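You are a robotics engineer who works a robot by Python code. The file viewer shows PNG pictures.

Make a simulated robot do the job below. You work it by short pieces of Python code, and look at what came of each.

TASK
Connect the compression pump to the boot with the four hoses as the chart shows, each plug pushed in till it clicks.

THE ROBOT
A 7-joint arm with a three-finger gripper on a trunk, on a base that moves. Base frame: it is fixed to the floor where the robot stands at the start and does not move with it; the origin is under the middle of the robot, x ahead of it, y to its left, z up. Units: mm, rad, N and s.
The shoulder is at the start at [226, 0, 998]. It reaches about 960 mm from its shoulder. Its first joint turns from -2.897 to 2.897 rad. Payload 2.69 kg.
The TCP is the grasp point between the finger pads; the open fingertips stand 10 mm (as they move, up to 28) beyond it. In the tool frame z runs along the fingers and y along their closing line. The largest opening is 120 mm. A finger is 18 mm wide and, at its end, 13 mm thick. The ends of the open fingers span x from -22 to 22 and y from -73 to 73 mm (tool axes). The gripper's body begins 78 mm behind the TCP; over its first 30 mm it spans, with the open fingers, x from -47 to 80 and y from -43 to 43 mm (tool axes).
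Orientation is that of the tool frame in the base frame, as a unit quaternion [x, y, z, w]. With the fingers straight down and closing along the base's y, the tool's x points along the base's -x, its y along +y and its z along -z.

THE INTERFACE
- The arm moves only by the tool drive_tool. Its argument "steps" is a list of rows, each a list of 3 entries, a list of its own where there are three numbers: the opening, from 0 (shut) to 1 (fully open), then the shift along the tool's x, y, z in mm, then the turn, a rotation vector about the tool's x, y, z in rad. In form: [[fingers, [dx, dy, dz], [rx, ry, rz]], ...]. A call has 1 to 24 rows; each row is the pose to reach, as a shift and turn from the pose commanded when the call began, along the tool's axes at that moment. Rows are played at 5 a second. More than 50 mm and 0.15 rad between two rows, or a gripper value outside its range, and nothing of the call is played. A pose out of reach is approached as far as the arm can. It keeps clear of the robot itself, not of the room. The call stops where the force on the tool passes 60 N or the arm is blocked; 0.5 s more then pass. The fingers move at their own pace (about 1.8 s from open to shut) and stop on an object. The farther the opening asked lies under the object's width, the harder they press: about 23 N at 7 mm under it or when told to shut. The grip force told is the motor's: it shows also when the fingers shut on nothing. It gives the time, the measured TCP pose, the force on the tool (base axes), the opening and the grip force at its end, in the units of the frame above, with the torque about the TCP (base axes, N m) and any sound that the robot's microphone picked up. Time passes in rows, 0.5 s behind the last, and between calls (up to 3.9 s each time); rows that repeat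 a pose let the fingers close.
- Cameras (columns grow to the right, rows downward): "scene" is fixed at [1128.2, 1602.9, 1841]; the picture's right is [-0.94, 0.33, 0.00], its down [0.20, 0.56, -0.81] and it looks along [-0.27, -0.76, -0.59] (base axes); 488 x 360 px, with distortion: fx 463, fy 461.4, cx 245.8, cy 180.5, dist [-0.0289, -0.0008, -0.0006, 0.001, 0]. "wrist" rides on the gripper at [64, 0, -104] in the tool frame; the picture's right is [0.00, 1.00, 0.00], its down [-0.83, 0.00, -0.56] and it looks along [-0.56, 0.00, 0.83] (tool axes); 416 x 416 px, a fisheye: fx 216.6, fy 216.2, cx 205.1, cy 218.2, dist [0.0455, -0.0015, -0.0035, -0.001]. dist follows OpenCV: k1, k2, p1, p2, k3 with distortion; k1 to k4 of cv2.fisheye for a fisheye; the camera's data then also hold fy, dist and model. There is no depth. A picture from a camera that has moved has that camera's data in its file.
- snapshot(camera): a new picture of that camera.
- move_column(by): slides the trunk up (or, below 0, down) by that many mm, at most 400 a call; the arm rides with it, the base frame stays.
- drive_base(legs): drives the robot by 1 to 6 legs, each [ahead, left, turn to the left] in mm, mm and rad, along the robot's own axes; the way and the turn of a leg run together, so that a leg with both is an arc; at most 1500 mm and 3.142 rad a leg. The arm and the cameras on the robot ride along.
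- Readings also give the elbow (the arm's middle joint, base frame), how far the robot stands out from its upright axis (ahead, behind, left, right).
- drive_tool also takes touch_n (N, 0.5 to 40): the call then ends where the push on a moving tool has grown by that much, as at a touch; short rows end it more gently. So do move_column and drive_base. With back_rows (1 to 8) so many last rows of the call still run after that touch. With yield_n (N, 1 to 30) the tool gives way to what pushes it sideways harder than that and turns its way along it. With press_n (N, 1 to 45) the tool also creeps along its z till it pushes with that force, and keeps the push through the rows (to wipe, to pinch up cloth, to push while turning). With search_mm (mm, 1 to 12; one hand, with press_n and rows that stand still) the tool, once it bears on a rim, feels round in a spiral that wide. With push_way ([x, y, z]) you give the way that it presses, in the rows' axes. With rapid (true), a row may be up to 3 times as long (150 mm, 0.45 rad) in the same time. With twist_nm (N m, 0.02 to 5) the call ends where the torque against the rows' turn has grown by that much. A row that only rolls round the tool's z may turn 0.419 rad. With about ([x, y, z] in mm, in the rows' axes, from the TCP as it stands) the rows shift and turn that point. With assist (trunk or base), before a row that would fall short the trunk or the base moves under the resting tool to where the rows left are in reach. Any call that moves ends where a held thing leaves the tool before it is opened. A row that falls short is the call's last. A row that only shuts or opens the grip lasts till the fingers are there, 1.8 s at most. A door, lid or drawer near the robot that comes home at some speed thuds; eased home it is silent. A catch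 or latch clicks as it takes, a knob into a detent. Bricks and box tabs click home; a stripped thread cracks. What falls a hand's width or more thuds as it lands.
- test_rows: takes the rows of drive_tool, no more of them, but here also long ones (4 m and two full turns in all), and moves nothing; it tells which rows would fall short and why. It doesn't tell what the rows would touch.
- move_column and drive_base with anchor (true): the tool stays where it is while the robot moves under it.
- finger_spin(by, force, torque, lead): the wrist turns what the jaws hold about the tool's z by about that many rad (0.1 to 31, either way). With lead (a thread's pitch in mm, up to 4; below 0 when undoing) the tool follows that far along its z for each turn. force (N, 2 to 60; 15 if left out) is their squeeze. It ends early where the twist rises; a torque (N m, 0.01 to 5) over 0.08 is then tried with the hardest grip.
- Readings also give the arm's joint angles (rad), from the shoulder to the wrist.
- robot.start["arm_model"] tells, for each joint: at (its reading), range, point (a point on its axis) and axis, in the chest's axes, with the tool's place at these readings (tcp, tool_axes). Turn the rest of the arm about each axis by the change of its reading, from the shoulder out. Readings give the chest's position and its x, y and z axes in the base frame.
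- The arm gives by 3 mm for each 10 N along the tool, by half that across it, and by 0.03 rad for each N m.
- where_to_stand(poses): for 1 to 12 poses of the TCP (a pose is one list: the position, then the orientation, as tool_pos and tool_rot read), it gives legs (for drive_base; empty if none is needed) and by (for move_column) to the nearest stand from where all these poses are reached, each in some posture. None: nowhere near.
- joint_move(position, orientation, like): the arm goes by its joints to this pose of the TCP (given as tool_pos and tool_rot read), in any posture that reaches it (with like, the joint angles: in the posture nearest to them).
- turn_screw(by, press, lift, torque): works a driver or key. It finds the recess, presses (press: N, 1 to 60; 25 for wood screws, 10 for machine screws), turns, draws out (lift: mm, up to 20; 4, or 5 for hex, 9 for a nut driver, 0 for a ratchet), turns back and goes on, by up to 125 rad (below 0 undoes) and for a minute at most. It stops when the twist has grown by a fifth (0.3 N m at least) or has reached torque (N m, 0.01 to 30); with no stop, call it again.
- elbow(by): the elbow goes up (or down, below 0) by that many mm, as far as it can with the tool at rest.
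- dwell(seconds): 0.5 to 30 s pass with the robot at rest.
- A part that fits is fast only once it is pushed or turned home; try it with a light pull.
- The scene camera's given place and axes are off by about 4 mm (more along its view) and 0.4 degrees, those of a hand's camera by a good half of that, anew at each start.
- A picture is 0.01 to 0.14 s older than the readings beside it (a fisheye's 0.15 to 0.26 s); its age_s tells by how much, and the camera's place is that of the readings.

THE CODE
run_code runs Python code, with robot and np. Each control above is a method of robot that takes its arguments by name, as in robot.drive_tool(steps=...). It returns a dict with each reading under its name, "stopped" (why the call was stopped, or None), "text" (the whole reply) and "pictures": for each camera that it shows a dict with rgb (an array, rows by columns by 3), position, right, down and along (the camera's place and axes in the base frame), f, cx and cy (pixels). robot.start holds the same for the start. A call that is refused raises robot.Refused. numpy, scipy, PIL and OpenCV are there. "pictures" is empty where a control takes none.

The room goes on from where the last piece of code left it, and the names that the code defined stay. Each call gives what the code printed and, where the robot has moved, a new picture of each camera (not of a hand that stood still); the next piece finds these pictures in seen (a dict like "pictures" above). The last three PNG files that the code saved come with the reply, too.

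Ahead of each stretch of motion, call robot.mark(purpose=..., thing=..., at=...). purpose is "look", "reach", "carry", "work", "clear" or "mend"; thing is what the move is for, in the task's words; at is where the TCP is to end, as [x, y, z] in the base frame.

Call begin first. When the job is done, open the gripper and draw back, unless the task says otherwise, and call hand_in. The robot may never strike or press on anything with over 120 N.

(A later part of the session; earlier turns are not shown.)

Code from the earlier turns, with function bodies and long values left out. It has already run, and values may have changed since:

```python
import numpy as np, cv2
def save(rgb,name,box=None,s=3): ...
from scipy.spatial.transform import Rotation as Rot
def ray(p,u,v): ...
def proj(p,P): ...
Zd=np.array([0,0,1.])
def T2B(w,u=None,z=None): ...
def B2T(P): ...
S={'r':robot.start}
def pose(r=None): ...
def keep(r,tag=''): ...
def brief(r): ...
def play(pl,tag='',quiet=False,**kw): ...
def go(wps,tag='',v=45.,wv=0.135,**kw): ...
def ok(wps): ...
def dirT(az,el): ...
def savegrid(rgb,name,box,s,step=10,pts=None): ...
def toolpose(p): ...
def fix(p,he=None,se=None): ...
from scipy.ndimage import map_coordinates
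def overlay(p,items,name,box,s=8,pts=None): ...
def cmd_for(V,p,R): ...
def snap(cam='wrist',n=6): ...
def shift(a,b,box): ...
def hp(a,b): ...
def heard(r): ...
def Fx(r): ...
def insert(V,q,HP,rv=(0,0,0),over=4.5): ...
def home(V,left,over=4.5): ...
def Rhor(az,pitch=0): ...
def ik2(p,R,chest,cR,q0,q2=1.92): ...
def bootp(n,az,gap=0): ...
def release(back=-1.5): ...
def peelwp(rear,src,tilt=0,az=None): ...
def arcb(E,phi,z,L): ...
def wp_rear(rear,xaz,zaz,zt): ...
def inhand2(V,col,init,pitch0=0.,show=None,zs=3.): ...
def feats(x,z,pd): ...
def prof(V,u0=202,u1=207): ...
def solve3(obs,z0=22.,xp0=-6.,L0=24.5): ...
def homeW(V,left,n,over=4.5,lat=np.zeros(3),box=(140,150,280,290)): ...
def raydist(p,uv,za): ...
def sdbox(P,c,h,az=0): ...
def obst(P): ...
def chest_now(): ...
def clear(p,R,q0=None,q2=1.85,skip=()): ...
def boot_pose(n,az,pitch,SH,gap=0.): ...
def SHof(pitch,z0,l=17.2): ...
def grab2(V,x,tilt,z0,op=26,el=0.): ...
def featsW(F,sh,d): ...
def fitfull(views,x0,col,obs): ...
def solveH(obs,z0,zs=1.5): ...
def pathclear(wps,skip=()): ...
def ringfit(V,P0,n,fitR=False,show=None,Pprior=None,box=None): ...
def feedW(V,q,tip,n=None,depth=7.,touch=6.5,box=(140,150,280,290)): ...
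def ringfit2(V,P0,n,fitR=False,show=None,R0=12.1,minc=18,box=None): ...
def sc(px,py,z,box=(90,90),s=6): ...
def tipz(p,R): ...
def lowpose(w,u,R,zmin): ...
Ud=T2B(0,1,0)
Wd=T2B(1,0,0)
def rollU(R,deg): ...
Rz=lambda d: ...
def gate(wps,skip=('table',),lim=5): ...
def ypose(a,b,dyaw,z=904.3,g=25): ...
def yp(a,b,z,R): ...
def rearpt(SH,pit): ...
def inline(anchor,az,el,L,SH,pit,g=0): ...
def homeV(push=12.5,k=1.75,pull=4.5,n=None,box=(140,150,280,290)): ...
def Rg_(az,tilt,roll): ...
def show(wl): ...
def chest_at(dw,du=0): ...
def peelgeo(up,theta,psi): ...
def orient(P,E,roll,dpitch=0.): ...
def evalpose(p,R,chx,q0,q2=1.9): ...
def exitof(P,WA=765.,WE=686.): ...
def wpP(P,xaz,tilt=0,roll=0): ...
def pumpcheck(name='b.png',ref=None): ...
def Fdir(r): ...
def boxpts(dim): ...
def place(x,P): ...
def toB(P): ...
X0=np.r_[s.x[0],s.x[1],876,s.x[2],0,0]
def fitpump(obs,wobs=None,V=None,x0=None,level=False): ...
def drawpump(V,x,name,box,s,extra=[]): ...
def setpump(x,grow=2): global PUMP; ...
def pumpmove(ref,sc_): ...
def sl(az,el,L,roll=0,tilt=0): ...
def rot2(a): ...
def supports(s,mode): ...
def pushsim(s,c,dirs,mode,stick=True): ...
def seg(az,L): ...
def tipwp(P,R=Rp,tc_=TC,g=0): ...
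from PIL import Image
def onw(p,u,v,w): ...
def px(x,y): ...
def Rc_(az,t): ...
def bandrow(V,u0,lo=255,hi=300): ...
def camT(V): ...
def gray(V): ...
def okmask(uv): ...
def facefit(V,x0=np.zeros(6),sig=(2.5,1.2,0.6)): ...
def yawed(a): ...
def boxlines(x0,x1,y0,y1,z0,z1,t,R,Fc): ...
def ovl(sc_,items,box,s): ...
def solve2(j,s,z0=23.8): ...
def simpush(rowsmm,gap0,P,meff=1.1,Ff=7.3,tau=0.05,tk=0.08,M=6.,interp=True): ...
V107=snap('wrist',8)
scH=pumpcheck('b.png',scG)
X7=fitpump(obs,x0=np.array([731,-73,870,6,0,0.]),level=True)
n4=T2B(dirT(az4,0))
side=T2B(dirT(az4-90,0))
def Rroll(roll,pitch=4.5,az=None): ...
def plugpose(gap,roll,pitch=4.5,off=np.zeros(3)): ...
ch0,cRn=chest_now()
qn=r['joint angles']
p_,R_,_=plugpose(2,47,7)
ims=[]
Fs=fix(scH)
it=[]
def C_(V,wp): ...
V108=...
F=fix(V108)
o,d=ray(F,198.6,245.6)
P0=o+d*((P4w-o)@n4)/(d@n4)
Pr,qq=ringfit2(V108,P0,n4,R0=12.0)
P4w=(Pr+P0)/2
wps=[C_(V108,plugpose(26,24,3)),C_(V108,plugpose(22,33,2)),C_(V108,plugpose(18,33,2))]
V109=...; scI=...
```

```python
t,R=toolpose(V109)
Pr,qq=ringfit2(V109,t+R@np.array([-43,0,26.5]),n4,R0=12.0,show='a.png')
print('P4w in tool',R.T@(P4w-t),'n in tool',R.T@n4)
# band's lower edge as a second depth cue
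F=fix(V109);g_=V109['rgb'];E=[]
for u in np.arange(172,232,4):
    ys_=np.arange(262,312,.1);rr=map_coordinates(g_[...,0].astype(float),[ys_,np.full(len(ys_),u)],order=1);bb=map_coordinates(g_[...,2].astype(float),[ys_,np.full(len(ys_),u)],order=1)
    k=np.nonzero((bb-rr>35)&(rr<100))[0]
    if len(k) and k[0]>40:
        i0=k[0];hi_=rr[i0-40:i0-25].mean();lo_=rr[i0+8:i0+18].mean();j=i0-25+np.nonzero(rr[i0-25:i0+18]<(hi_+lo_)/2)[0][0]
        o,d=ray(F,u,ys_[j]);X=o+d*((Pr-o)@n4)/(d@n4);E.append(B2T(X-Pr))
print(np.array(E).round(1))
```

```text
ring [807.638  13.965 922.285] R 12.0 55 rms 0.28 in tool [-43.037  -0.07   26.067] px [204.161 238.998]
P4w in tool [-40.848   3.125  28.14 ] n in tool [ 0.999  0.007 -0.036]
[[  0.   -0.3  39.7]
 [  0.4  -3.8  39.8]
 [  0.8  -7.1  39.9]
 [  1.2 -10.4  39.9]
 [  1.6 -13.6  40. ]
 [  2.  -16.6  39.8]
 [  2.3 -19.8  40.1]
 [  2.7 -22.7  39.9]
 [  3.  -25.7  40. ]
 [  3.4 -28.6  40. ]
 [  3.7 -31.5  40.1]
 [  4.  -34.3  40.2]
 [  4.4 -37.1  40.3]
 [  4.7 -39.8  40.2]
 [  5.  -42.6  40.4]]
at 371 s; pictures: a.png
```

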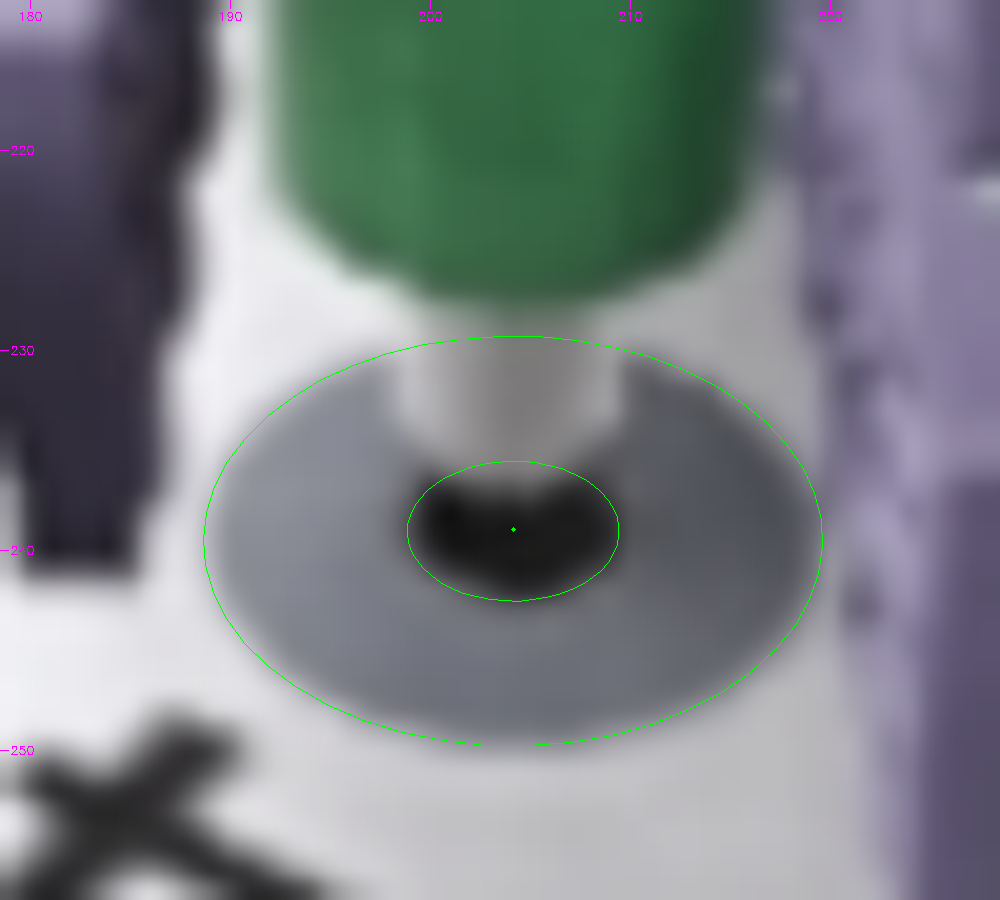

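```python
pc,Rc=S['cmd']
robot.mark(purpose='work',thing='green plug into pump port 4',at=(pc-n4*18).round().tolist())
lat=R@np.array([0,0.1,0.4])
r=play([(pc-n4*x+lat,Rc,0) for x in (2.5,5,7.5,9.5,11.5,13,13,13)],'feed',touch_n=6)
V110=snap('wrist',8); V110['cmd']=S['cmd']; savegrid(V110['rgb'],'w.png',(170,170,240,290),9,step=5)
t,R=toolpose(V110)
Pr,qq=ringfit2(V110,t+R@np.array([-31,0,26]),n4,R0=12.0,show='a.png')
scJ=snap('scene',12); save(scJ['rgb'],'b.png',(150,85,260,185),10)
print(shift(scI,scJ,(225,125,256,170))[:2])
```

```text
stop: stopped in row 7: the force on the tool changed by as much as was asked; the commanded pose now lies on the row's line, as far along as the tool got | T [843.825   4.202 940.5  ] | F(T) [-2.613  1.051 -2.3  ] | tq [-0.0, -0.01, 0.06] | gap 17.9 22.6 | q [-0.749, 2.004, 1.829, 1.414, 1.517, 1.798, -0.684] | elbow [ 544.745   43.937 1181.3  ]
   >> joints allow a turn about the tool's z of: [3.665, -2.269]
   >> stopped in row 7: the force on the tool changed by as much as was asked; the commanded pose now lies on the row's line, as far along as the tool got
ring [804.685  14.463 916.474] R 12.0 25 rms 0.08 in tool [-34.532   0.169  29.1  ] px [204.387 227.87 ]
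[-0.001, 0.001]
at 373 s; pictures: scene, wrist, w.png, a.png, b.png
```

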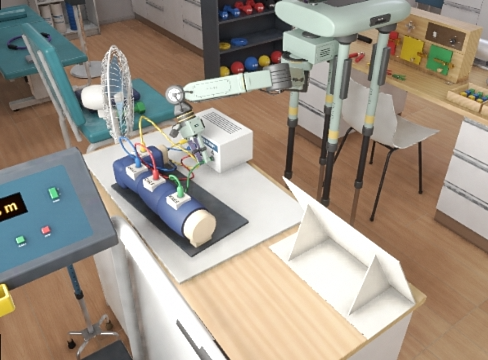

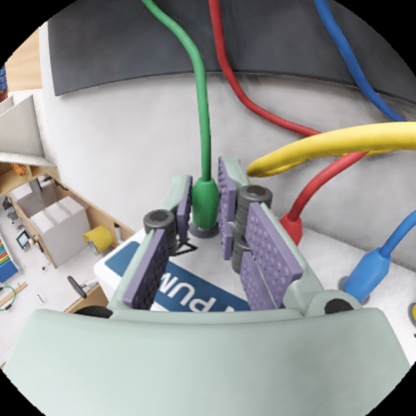

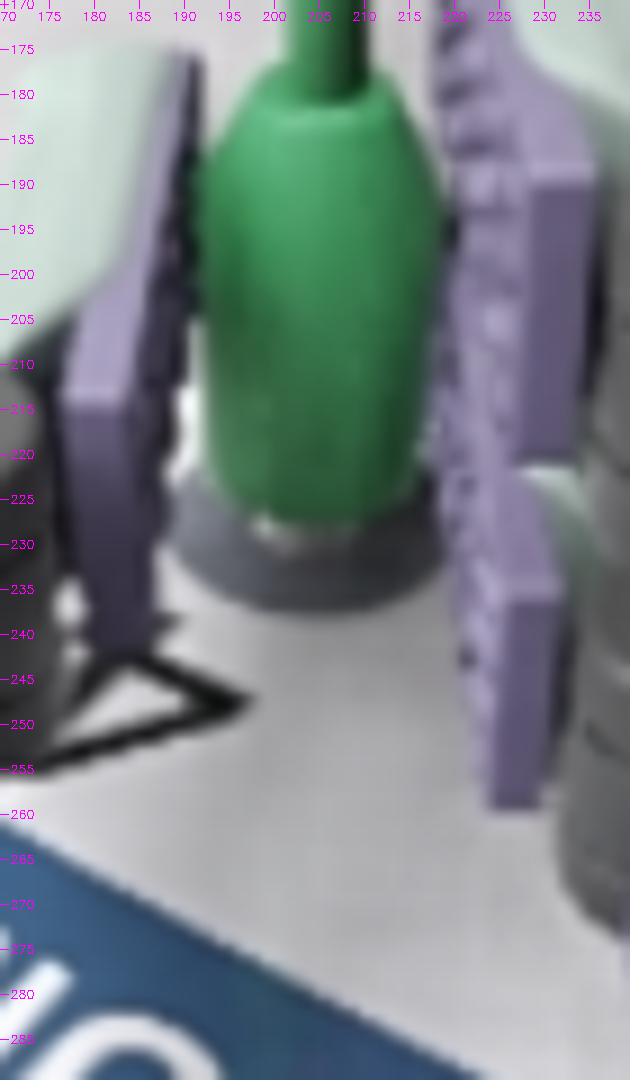

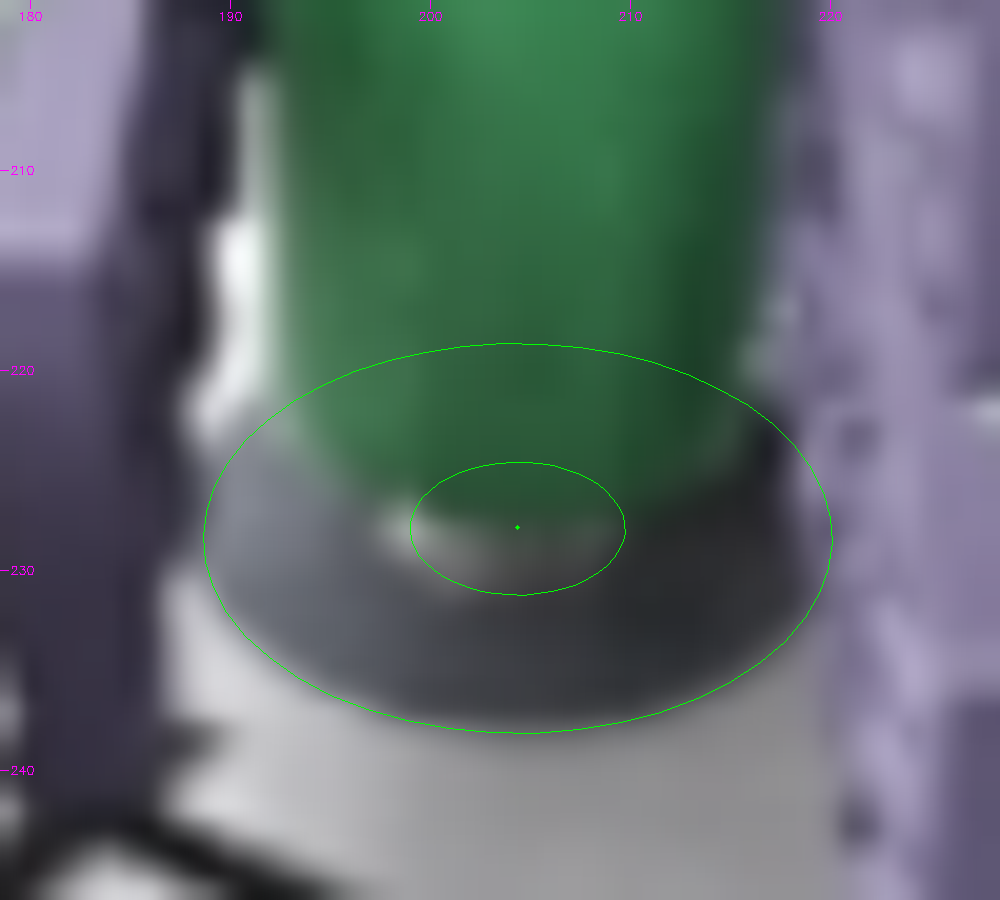

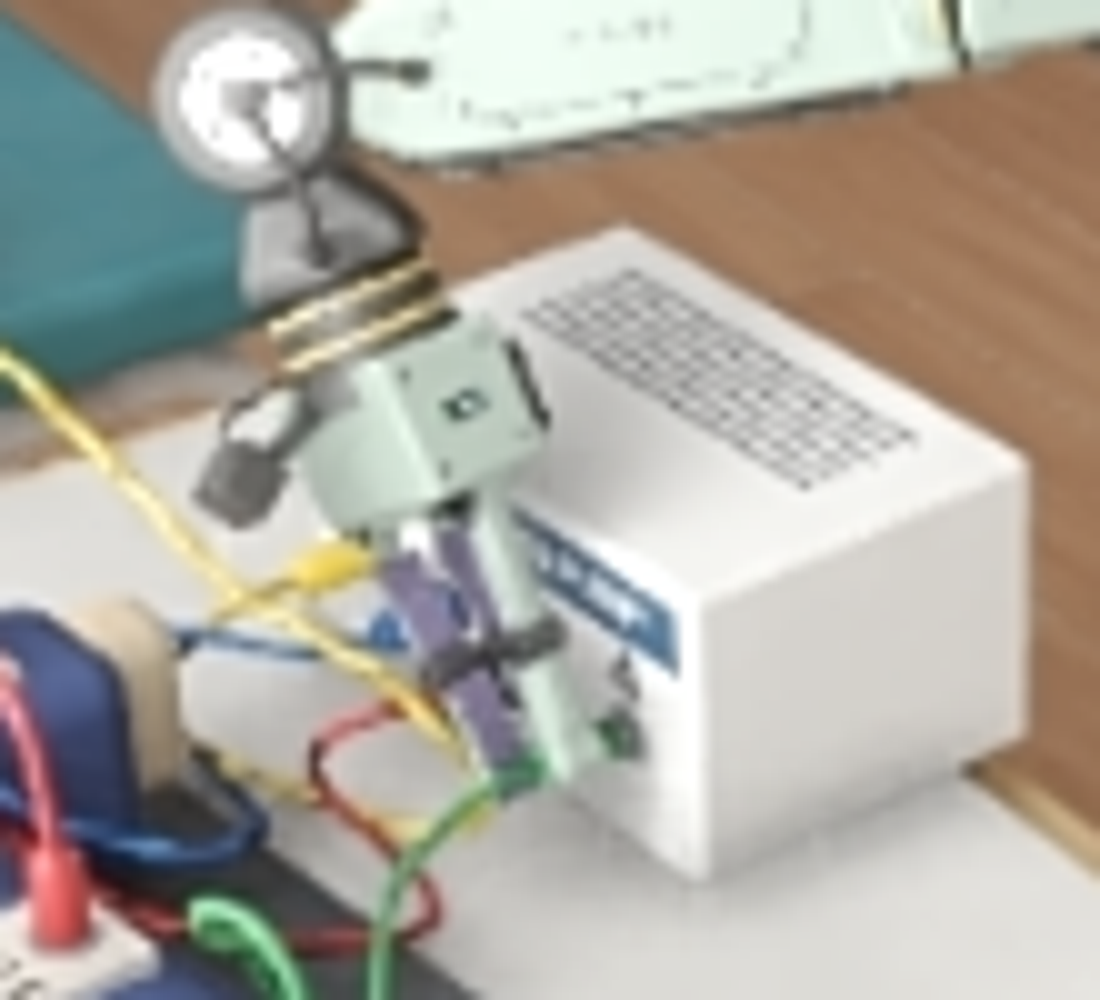

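```python
pc,Rc=S['cmd']
axp=pc+Rc@np.array([-31,-0.2,25.9])
def rolled(a,d=np.zeros(3)):
    Q=Rot.from_rotvec(n4*np.radians(a)).as_matrix();return (axp+Q@(pc-axp)+d,Q@Rc,0)
d0=-n4*1.8-Zd*1.0
pl=[rolled(a,d0*min(1,a/3)) for a in (2,4,6,7.2,8.4,9.6,10.8,12,13.2,14.4,15.6)]
r=play(pl,'heel',twist_nm=0.3)
V111=snap('wrist',8); V111['cmd']=S['cmd']; savegrid(V111['rgb'],'w.png',(170,170,240,290),9,step=5)
t,R=toolpose(V111); print('roll now',np.degrees(np.arctan2(R[:,2]@(-side),-R[2,2])))
scK=snap('scene',12); save(scK['rgb'],'b.png',(150,85,260,185),10)
print(shift(scJ,scK,(225,125,256,170))[:2])
```

```text
stop: stopped in row 7: the torque grew by the amount asked; the commanded pose is now the measured one | T [842.54    1.863 940.   ] | F(T) [ 0.276 -0.494  0.5  ] | tq [-0.02, -0.0, 0.01] | gap 17.9 23.3 | q [-0.684, 2.014, 1.899, 1.424, 1.581, 1.845, -0.731] | elbow [ 557.113   25.576 1180.4  ]
   >> joints allow a turn about the tool's z of: [3.665, -2.269]
   >> stopped in row 7: the torque grew by the amount asked; the commanded pose is now the measured one
roll now 40.8036151904212
[-0.0, 0.005]
at 375 s; pictures: scene, wrist, w.png, b.png
```

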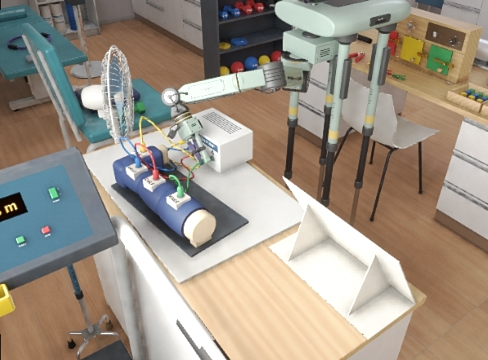

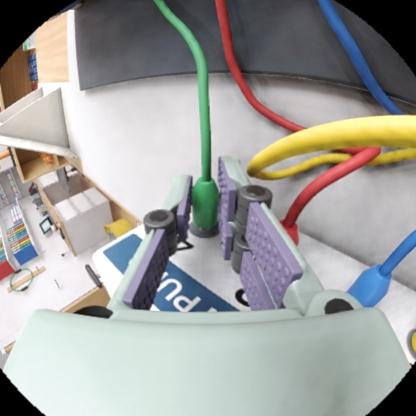

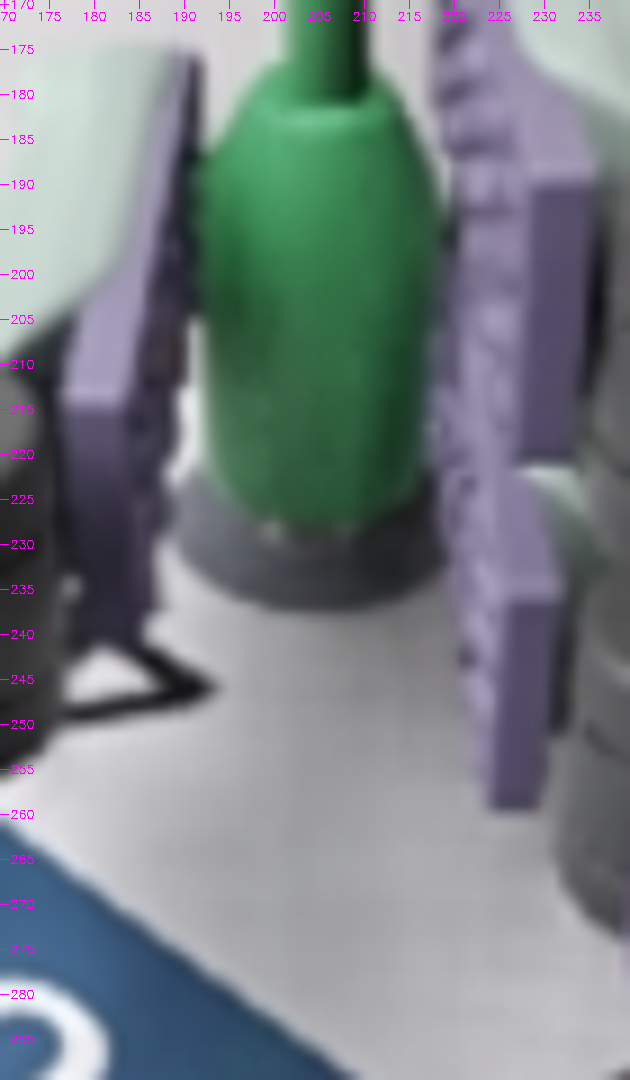

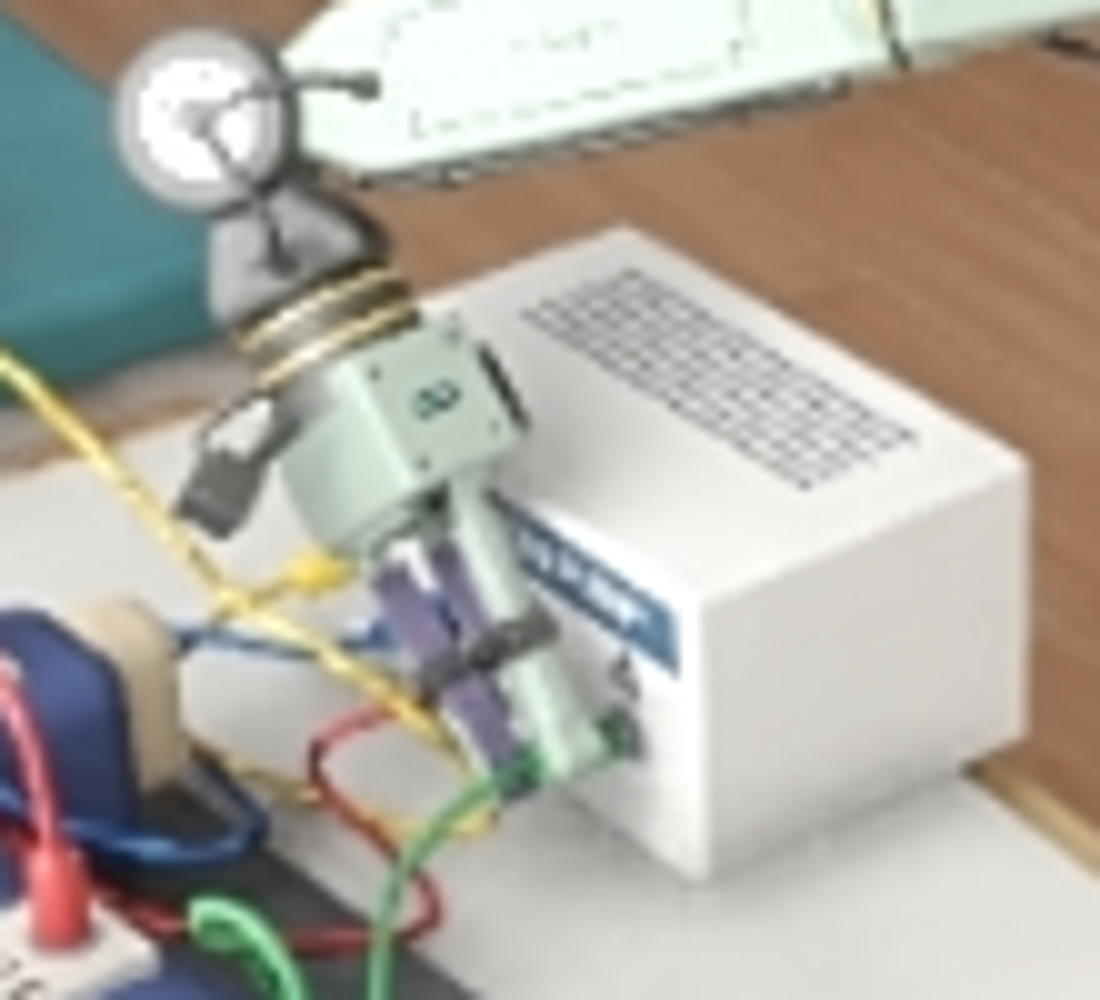

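```python
pc,Rc=S['cmd']; base_c=(pc.copy(),Rc.copy())
CT=np.array([-44,20,-88.]); PTl=np.array([-31,-0.2,25.9])
cpt=pc+Rc@CT; ppt=pc+Rc@PTl
print('contact rel. port (ax,side,z)',np.array([n4,side,Zd])@(cpt-ppt))
lev=ppt-cpt; lev-=n4*(lev@n4)
axP=np.cross(lev,-n4); axP/=np.linalg.norm(axP)   # turn about this swings the plug into the port
def heel(dz,roll,fwd=0.,piv=0.,ds=0.):
    Q=(Rot.from_rotvec(axP*np.radians(piv))*Rot.from_rotvec(n4*np.radians(roll))).as_matrix()
    p0,R0=base_c;return (cpt+Q@(p0-cpt)-Zd*dz-n4*fwd+side*ds,Q@R0,0)
def wrench(r):
    F=np.array(r.get('mean force') or r['contact_force'],float);M=np.array(r['torque'],float)*1000
    p_,R_=pose(r);Mp=M+np.cross(-R_@PTl,F);B=np.array([n4,side,Zd])
    print('F(ax,side,z)',(B@F).round(1),'M about port',(B@Mp).round(0),'-> heel D',round(-(Mp@n4)/89,1))
print('check',np.array([n4,side,Zd])@((heel(0,0,0,2)[0]+heel(0,0,0,2)[1]@PTl)-ppt))
r=play([heel(2.5,0.55),heel(5,1.1),heel(5,1.1),heel(5,1.1),heel(5,1.1)],'lean'); wrench(r)
V112=snap('wrist',8); V112['cmd']=S['cmd']; savegrid(V112['rgb'],'w.png',(170,170,240,290),9,step=5)
print(shift(V111,V112,(160,246,225,300))[:2])
```

```text
contact rel. port (ax,side,z) [-9.626 89.935 73.275]
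check [-4.054 -0.206 -0.168]
stop: None | T [842.54    1.863 940.   ] | F(T) [ 0.786 -1.262  4.6  ] | tq [-0.35, 0.03, 0.01] | gap 17.9 23.0 | q [-0.682, 2.014, 1.901, 1.422, 1.581, 1.845, -0.73] | elbow [ 561.526   29.419 1179.   ]
   >> mean force: [1.22, -1.36, 4.38]
   >> joints allow a turn about the tool's z of: [3.665, -2.269]
F(ax,side,z) [0.6 1.7 4.4] M about port [-380.   62.  -35.] -> heel D 4.3
[-0.198, 0.002]
at 376 s; pictures: scene, wrist, w.png
```

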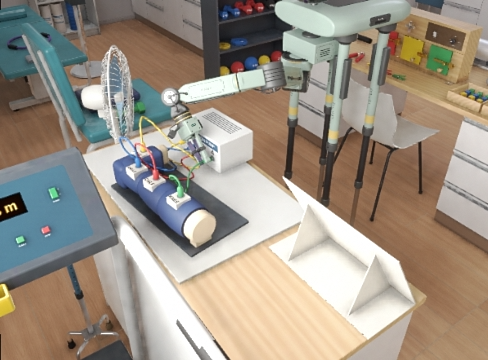

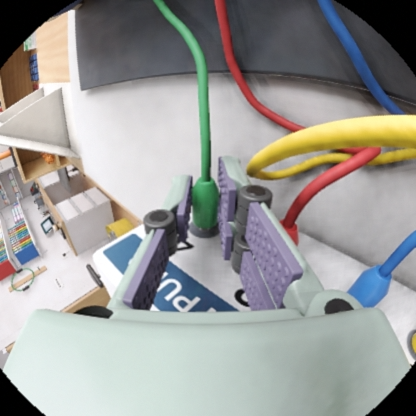

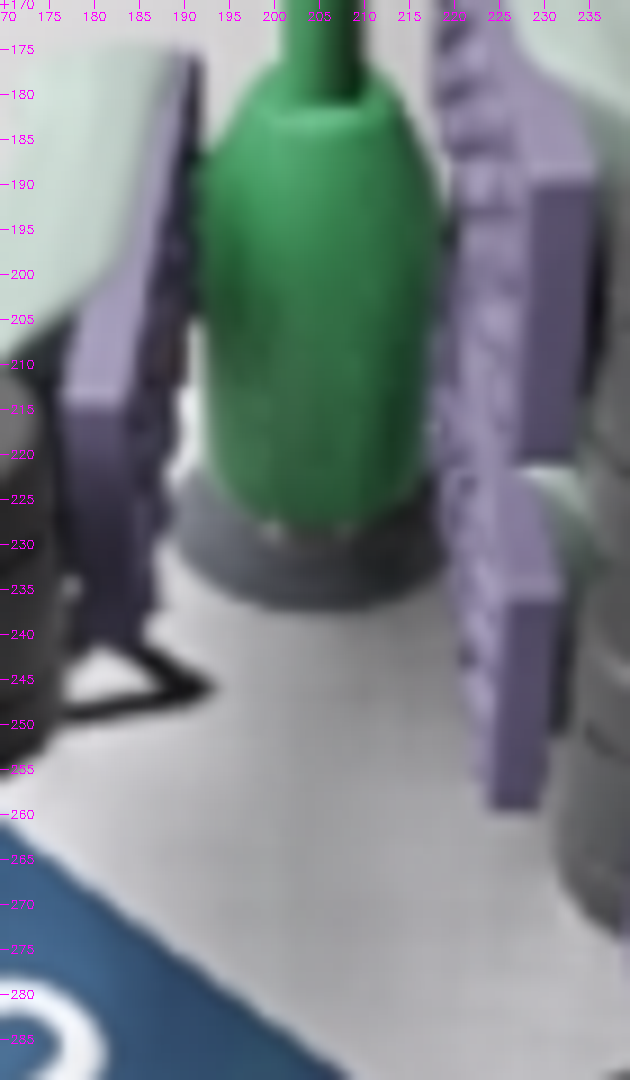

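```python
r=play([heel(8,1.75,ds=0.3),heel(11.5,2.5,ds=0.7),heel(15,3.2,ds=1.0)]+[heel(15,3.2,ds=1.0)]*3,'lean'); wrench(r)
V113=snap('wrist',8); V113['cmd']=S['cmd']; savegrid(V113['rgb'],'w.png',(170,170,240,290),9,step=5)
print(shift(V111,V113,(160,246,225,300))[:2])
scL=snap('scene',12); print(shift(scJ,scL,(225,125,256,170))[:2])
```

```text
stop: None | T [842.609   1.74  939.8  ] | F(T) [ 2.883  0.639 17.5  ] | tq [-1.9, 0.3, -0.04] | gap 17.9 22.9 | q [-0.679, 2.011, 1.902, 1.417, 1.583, 1.847, -0.723] | elbow [ 559.068   29.179 1180.6  ]
   >> mean force: [3.12, 1.39, 18.25]
   >> joints allow a turn about the tool's z of: [3.665, -2.269]
F(ax,side,z) [ 3.4 -0.1 18.2] M about port [-2154.    -2.    19.] -> heel D 24.2
[-0.178, 0.108]
[0.0, -0.0]
at 377 s; pictures: scene, wrist, w.png
```

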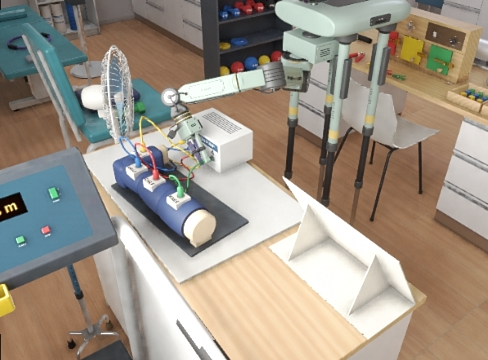

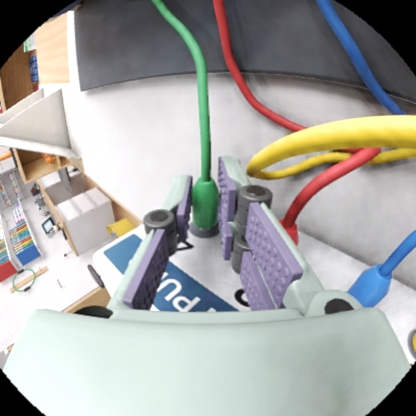

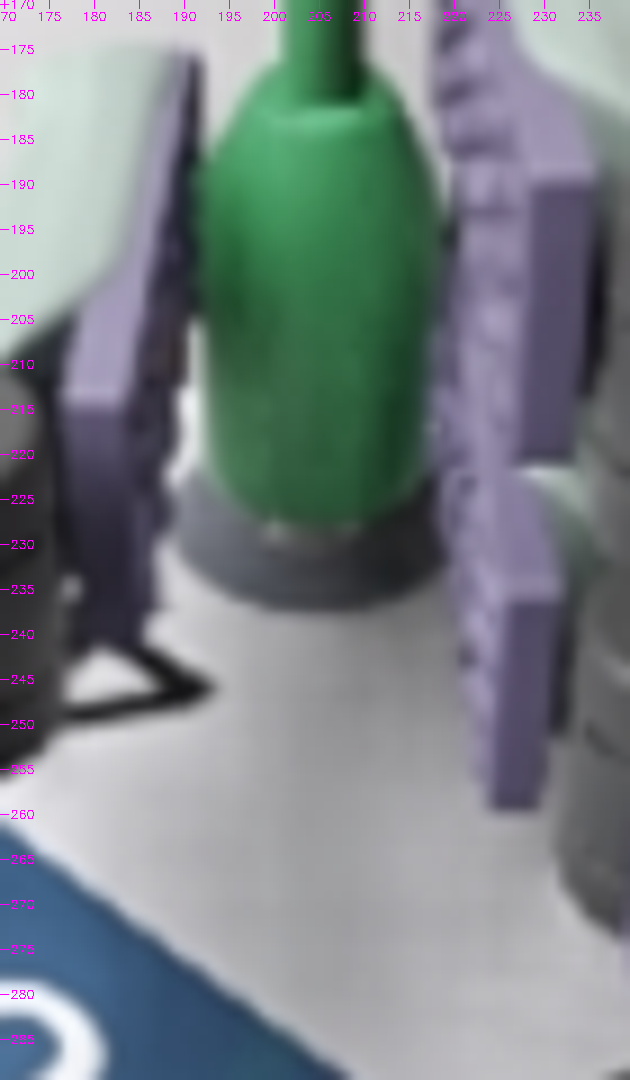

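```python
pl=[heel(18.5,3.2,ds=0.4)]+[heel(18.5,3.2,fwd=0.6*f,piv=4.8*f,ds=0.4) for f in np.linspace(0,1,7)[1:]]
pl+=[pl[-1]]*2
r=play(pl,'home'); wrench(r); print(heard(r))
V114=snap('wrist',8); V114['cmd']=S['cmd']; savegrid(V114['rgb'],'w.png',(170,170,240,290),9,step=5)
scM=snap('scene',12); print(shift(scJ,scM,(225,125,256,170))[:2]); save(scM['rgb'],'b.png',(150,85,260,185),10)
```

```text
stop: None | T [837.359   3.018 936.2  ] | F(T) [ 7.836 -2.425 49.6  ] | tq [-3.78, 0.55, -0.68] | gap 17.9 22.7 | q [-0.658, 1.993, 1.915, 1.37, 1.559, 1.888, -0.705] | elbow [ 568.158   24.944 1175.8  ]
   >> mean force: [9.47, 0.33, 50.4]
   >> joints allow a turn about the tool's z of: [3.665, -2.094]
   >> heard: snap
F(ax,side,z) [ 8.9  3.3 50.4] M about port [-4406.   530.  -654.] -> heel D 49.5
['heard: snap']
[-0.001, 0.003]
at 379 s; pictures: scene, wrist, w.png, b.png
```

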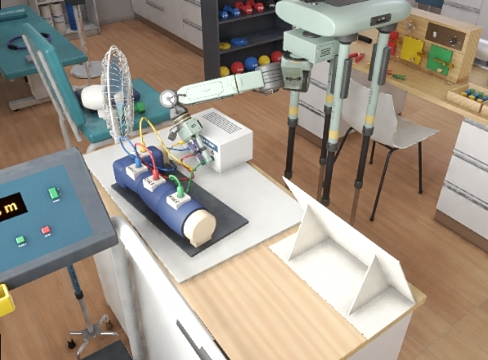

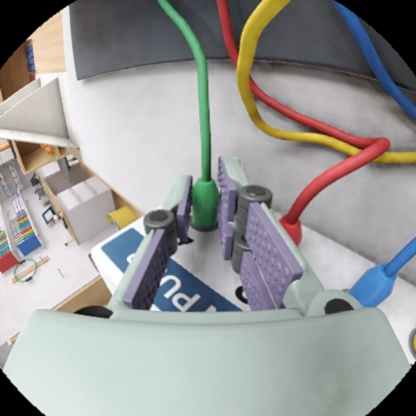

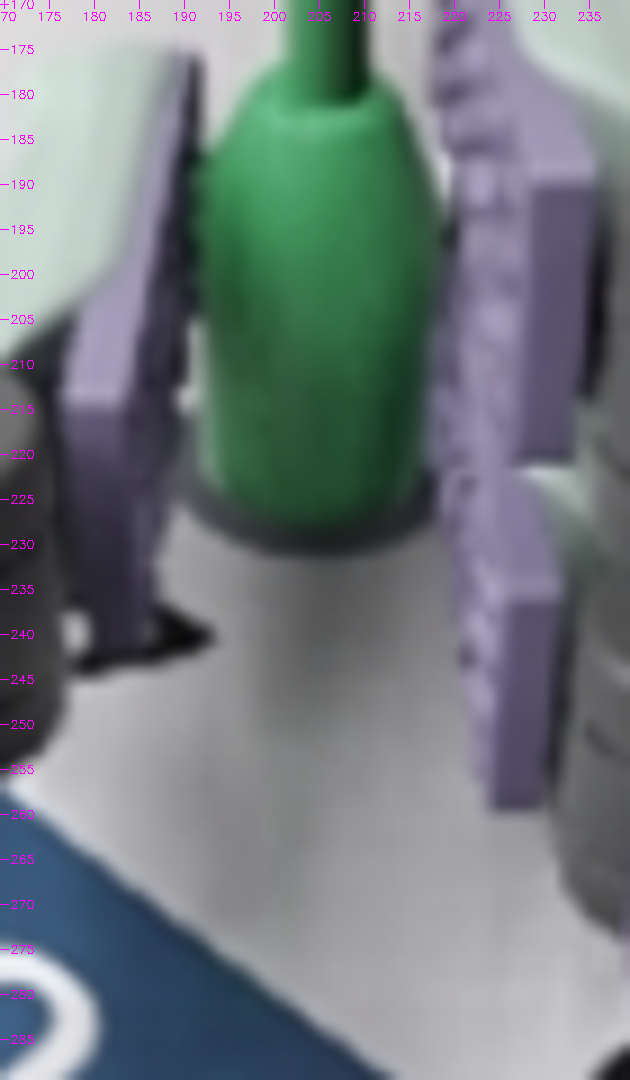

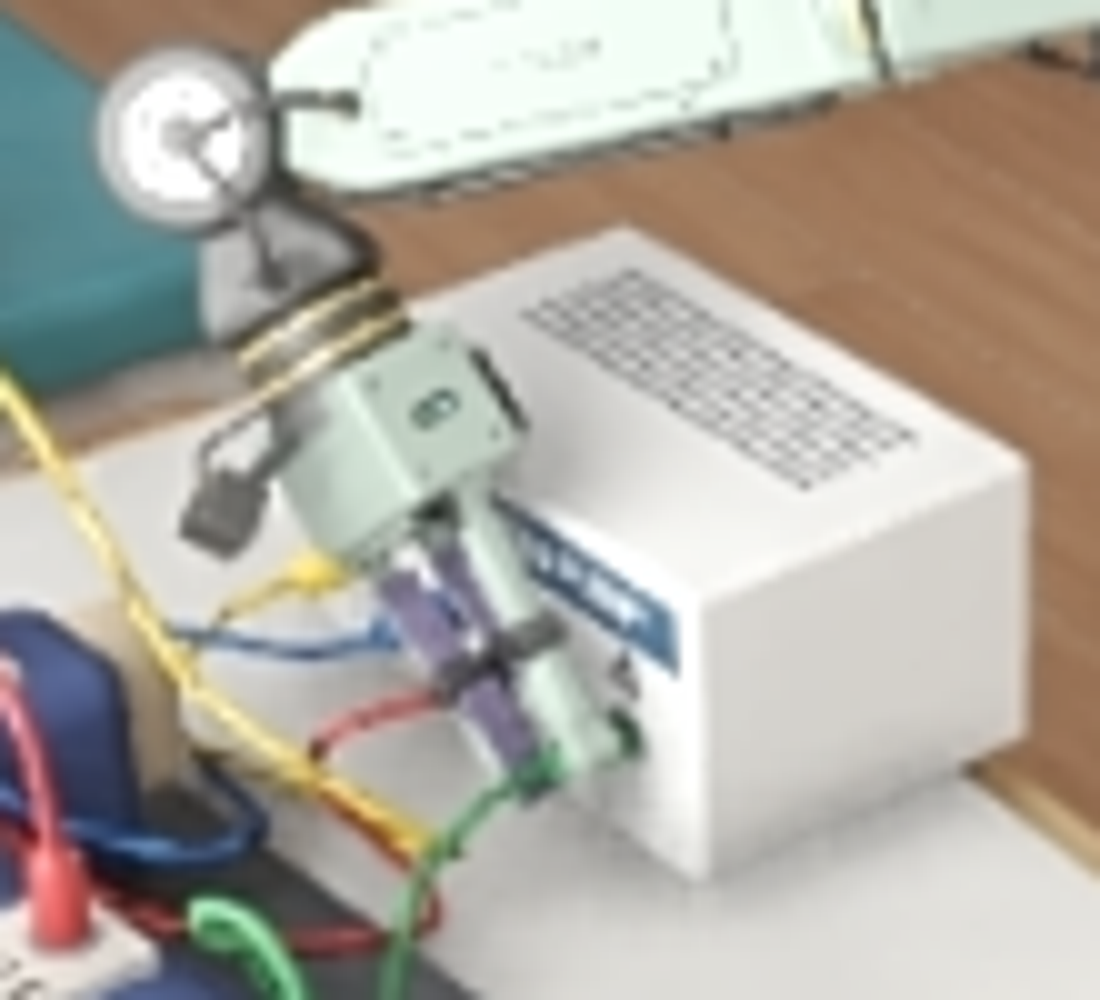

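```python
print(r['trunk travel left (down, up)'],r['chest position'])
r=play([heel(12,2.2,fwd=0.3,piv=4.2,ds=0.3),heel(6,1.2,piv=3.6,ds=0.2),heel(3,0.6,piv=3.3,ds=0.1),heel(3,0.6,piv=3.3,ds=0.1),heel(3,0.6,piv=3.3,ds=0.1)],'unload'); wrench(r); print(heard(r),r['trunk travel left (down, up)'])
V115=snap('wrist',8); V115['cmd']=S['cmd']; savegrid(V115['rgb'],'w.png',(170,170,240,290),9,step=5)
```

```text
[-615.0, -2.0] [215.3, -100.9, 1038.7]
stop: stopped in row 2: the force on the tool passed its limit at 66 N (the readings are from after the stop); the commanded pose is now the measured one | T [838.183   2.992 936.7  ] | F(T) [0.574 1.293 4.   ] | tq [-0.78, 0.15, 0.1] | gap 17.9 22.4 | q [-0.661, 1.997, 1.911, 1.361, 1.539, 1.89, -0.705] | elbow [ 563.195   21.36  1173.7  ]
   >> joints allow a turn about the tool's z of: [3.665, -2.269]
   >> stops so far: 1, the hardest at 66 N
   >> stopped in row 2: the force on the tool passed its limit at 66 N (the readings are from after the stop); the commanded pose is now the measured one
F(ax,side,z) [ 0.7 -1.2  4. ] M about port [-835. -116.  151.] -> heel D 9.4
[] [-615.0, -2.0]
at 380 s; hardest force stop 66 N; pictures: scene, wrist, w.png
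```

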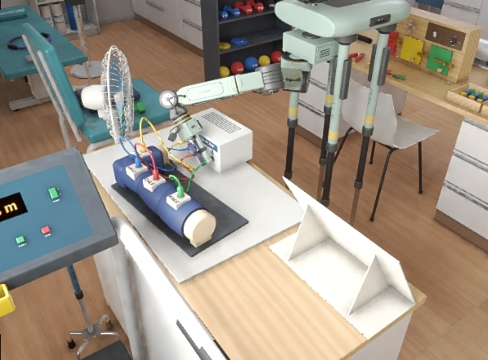

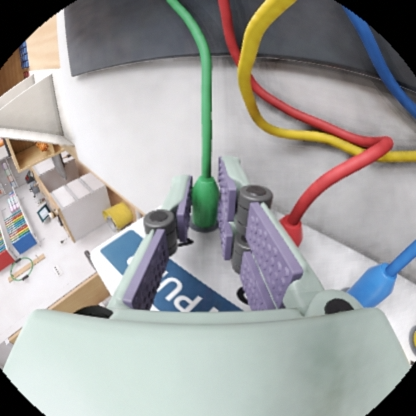

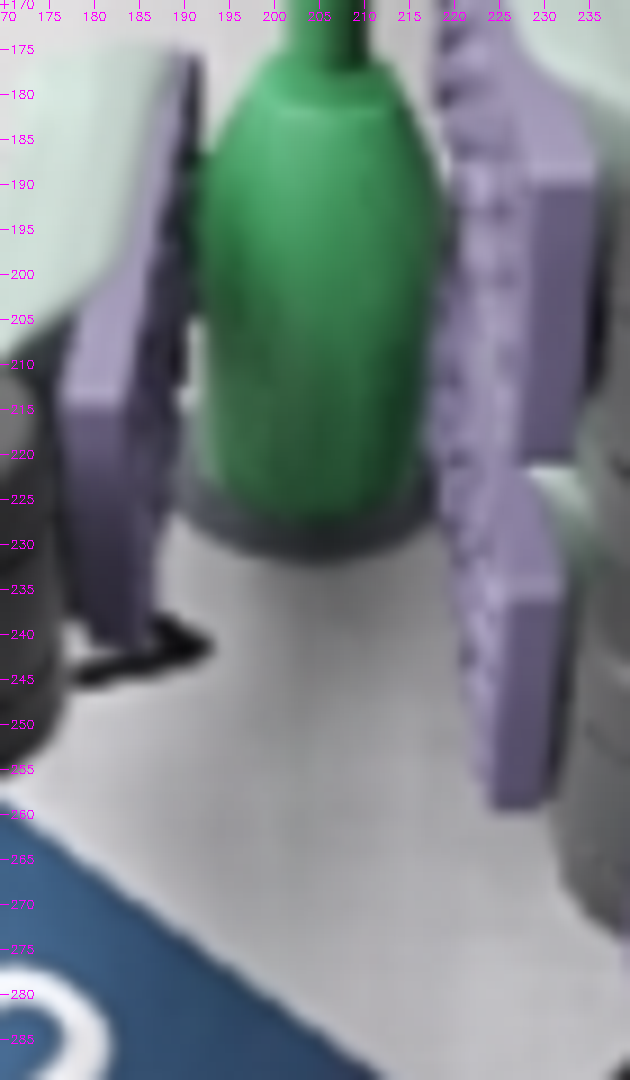

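```python
scN=snap('scene',12); print('pump shift',shift(scJ,scN,(225,125,256,170))[:2])
print('orig fit',X0, 'now',X7)
for az,L in ((20,44),(26,46),(32,48),(36,50)):
    for mode in ('uniform','corner'):
        s,c,cw=pushsim((733,-81,5.8),(79,85),seg(az,L),mode); print(az,L,mode,s.round(1),cw.round(1))
S['cmd']=pose(); pc,Rc=S['cmd']; PTs=np.array([-26,-0.2,25.5]); axp=pc+Rc@PTs
def drag(L,az,yaw,unroll=1.5,up=1.5):
    Q=(Rot.from_rotvec(Zd*np.radians(yaw))*Rot.from_rotvec(-n4*np.radians(unroll))).as_matrix()
    return (axp+Q@(pc-axp)+T2B(dirT(az,0))*L+Zd*up,Q@Rc,0)
w=drag(48,29,-3.5); print(B2T(w[0]),clear(w[0],w[1],skip=('pump','pump/arm')))
ok([drag(24,29,-2),w])
```

```text
pump shift [-0.188, -0.071]
orig fit [769.854 -59.279 876.      0.931   0.      0.   ] now [732.846 -81.949 870.008   5.113  -0.013  -0.002]
20 44 uniform [762.  -55.3  -2.2] [844.3  26.6]
20 44 corner [764.8 -58.   -0.3] [844.3  26.6]
26 46 uniform [763.7 -51.7  -1.1] [844.3  31.7]
26 46 corner [766.1 -54.    0.5] [844.3  31.7]
32 48 uniform [764.9 -48.2   0.1] [843.7  37. ]
32 48 corner [767.  -50.1   1.5] [843.7  37. ]
36 50 uniform [766.  -45.5   1. ] [843.4  40.9]
36 50 corner [767.8 -47.1   2.2] [843.5  40.9]
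[879.405  24.912 938.575] [('foot', 22), ('FOOT', 36), ('FOOT plug', 42)]
test: every row is in reach
at 380 s; pictures: scene, wrist
```

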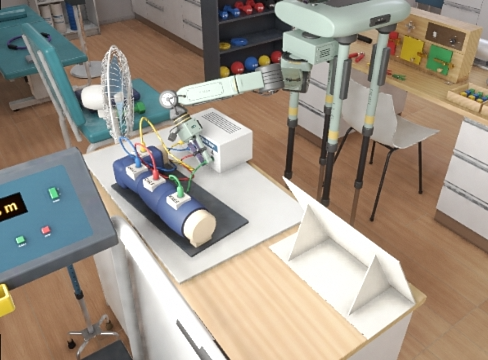

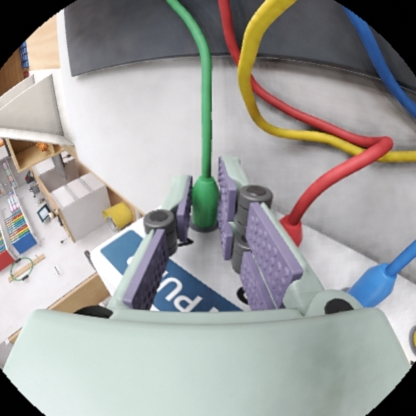

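```python
end=drag(49,24,-5.8)
robot.mark(purpose='work',thing='green plug: light pull, pump back in place',at=end[0].round().tolist())
Ls=[0,1.5,3.5,6,10,15,21,27,33,39,44,47.5,49]
pl=[drag(L,24,-5.8*max(0,L-3)/46) for L in Ls]
# ease the pull at the end
pl+=[drag(46.5,24,-5.8)]*2
r=play(pl[:-2],'pull',touch_n=14); Fdir(r); print(heard(r))
V116=snap('wrist',8); V116['cmd']=S['cmd']; savegrid(V116['rgb'],'w.png',(170,170,240,290),9,step=5)
scO=snap('scene',12); savegrid(scO['rgb'],'b.png',(160,95,260,190),11,step=5)
```

```text
stop: None | T [881.636  16.99  935.8  ] | F(T) [-6.247 -6.65  -1.6  ] | tq [-0.15, 0.04, 0.23] | gap 17.8 22.9 | q [-0.604, 1.963, 1.939, 1.204, 1.604, 1.831, -0.517] | elbow [ 578.694    8.556 1161.8  ]
   >> joints allow a turn about the tool's z of: [3.491, -2.443]
   >> stops so far: 1, the hardest at 66 N
|F| 9.3 toward az -133 el -10
[]
at 383 s; pictures: scene, wrist, w.png, b.png
```

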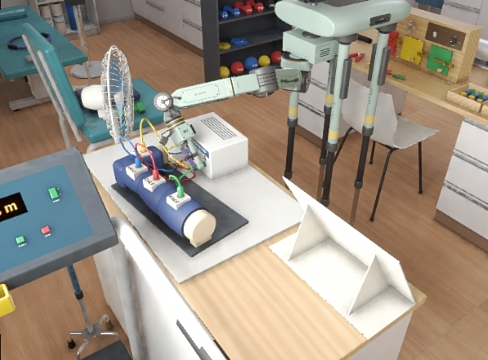

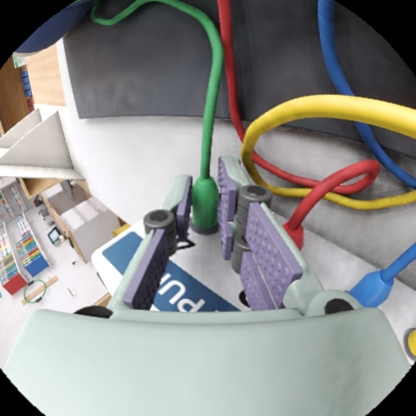

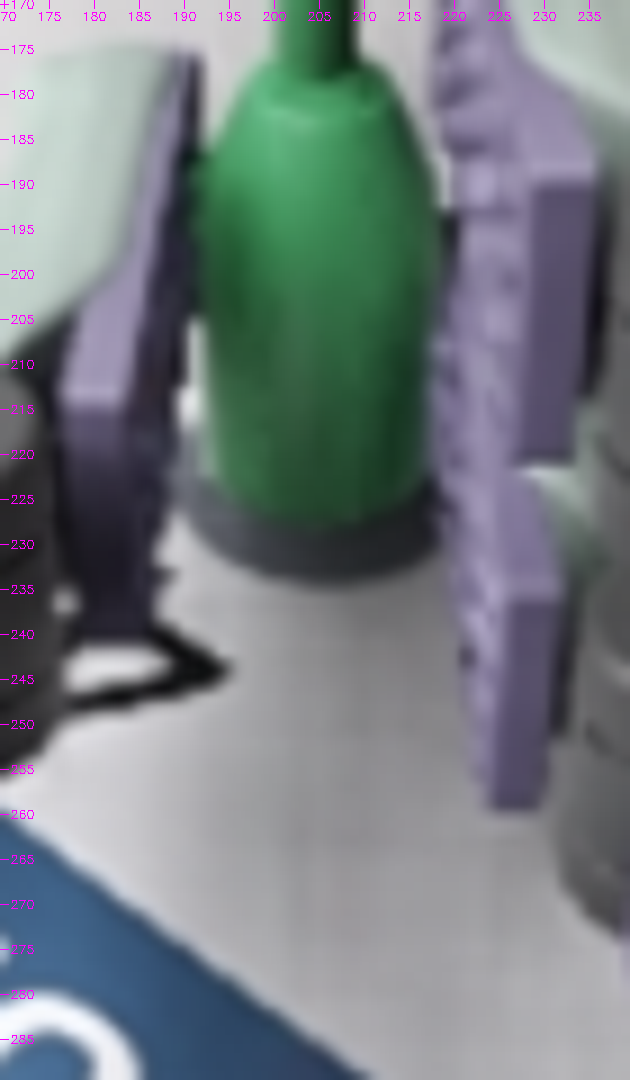

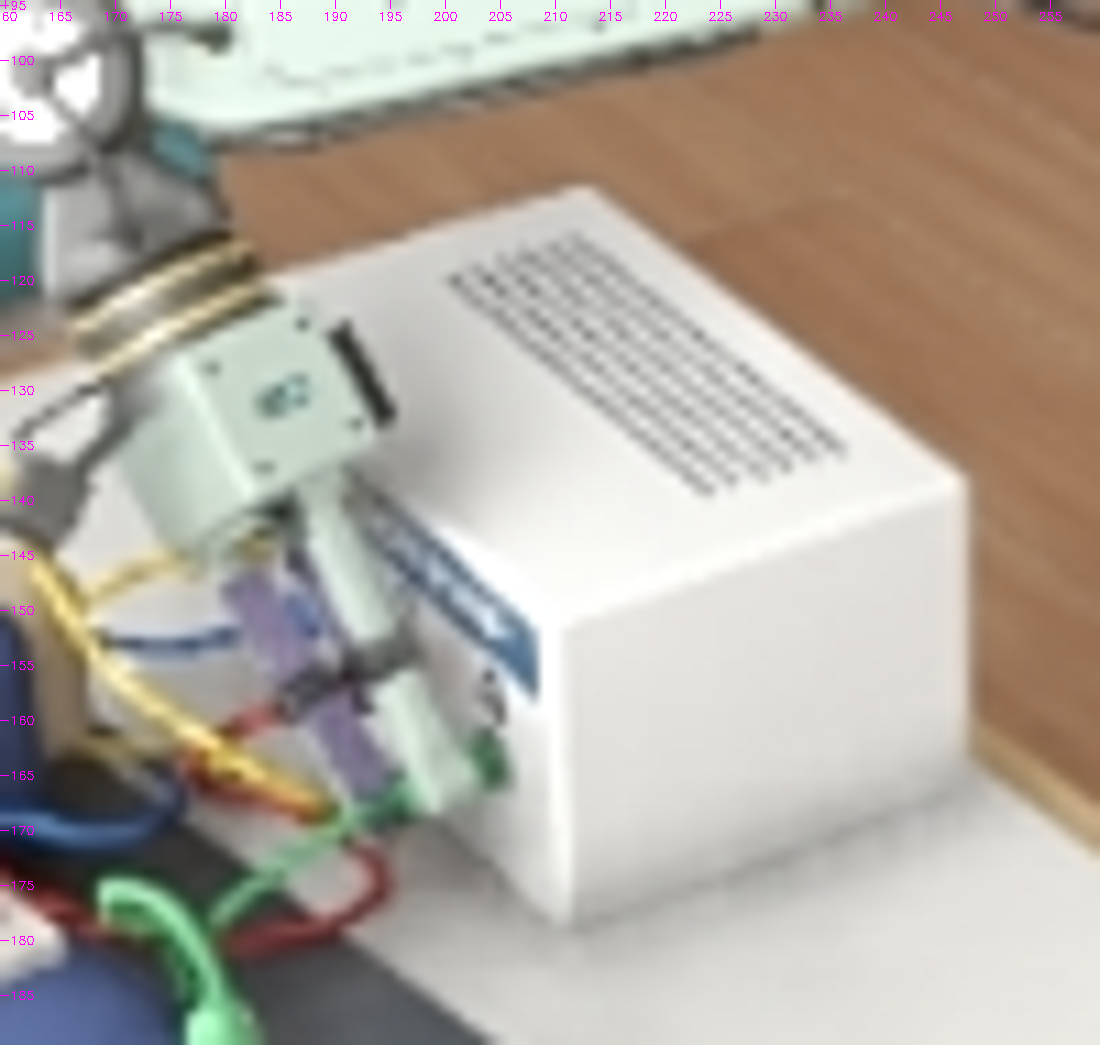

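```python
pc,Rc=S['cmd']
az4=0.5; n4=T2B(dirT(az4,0)); side=T2B(dirT(az4-90,0))
d=T2B(np.array([-3.4,-2.8,-0.8]))
r=play([(pc+d*0.6,Rc,0)]+[(pc+d,Rc,0)]*3,'relax'); wrench(r); print(heard(r))
V117=snap('wrist',8); V117['cmd']=S['cmd']
ims=[]
for k in ['V111','V114','V115','V116','V117']:
    im=np.clip(np.asarray(globals()[k]['rgb'],float),0,255).astype(np.uint8)[205:250,185:225]
    im=np.ascontiguousarray(cv2.resize(im,None,fx=9,fy=9,interpolation=cv2.INTER_CUBIC));cv2.putText(im,k,(100,20),0,0.6,(255,0,255),2)
    for y in range(210,250,5): cv2.line(im,(0,int((y-205+.5)*9)),(15,int((y-205+.5)*9)),(255,0,255),1);cv2.putText(im,str(y),(16,int((y-205+.5)*9)+4),0,0.35,(255,0,255),1)
    ims.append(im)
Image.fromarray(np.hstack(ims)).save('a.png')
def ringtop(V,u0=204.5):
    g_=V['rgb'][...,0].astype(float);ys_=np.arange(228.5,246,.05);col=np.mean([map_coordinates(g_,[ys_,np.full(len(ys_),u)],order=3) for u in u0+np.arange(-2,2.1,1)],0)
    gr=np.gradient(col);return round(float(ys_[np.argmax(gr)]),2)
print({k:ringtop(globals()[k]) for k in ['V10','V11','V12','V29','V98','V111','V114','V115','V116','V117']})
```

```text
stop: None | T [881.404  16.536 935.9  ] | F(T) [ 3.163 -1.311  1.   ] | tq [-0.03, -0.04, -0.05] | gap 17.8 23.2 | q [-0.609, 1.969, 1.937, 1.222, 1.609, 1.824, -0.524] | elbow [ 574.658   13.024 1166.2  ]
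   >> mean force: [2.72, -0.92, 0.53]
   >> joints allow a turn about the tool's z of: [3.491, -2.443]
   >> stops so far: 1, the hardest at 66 N
F(ax,side,z) [2.4 1.6 0.5] M about port [-12.  19. -72.] -> heel D 0.1
[]
{'V10': 242.75, 'V11': 238.95, 'V12': 237.75, 'V29': 241.25, 'V98': 237.65, 'V111': 237.6, 'V114': 231.45, 'V115': 232.4, 'V116': 234.9, 'V117': 234.25}
at 384 s; pictures: scene, wrist, a.png
```

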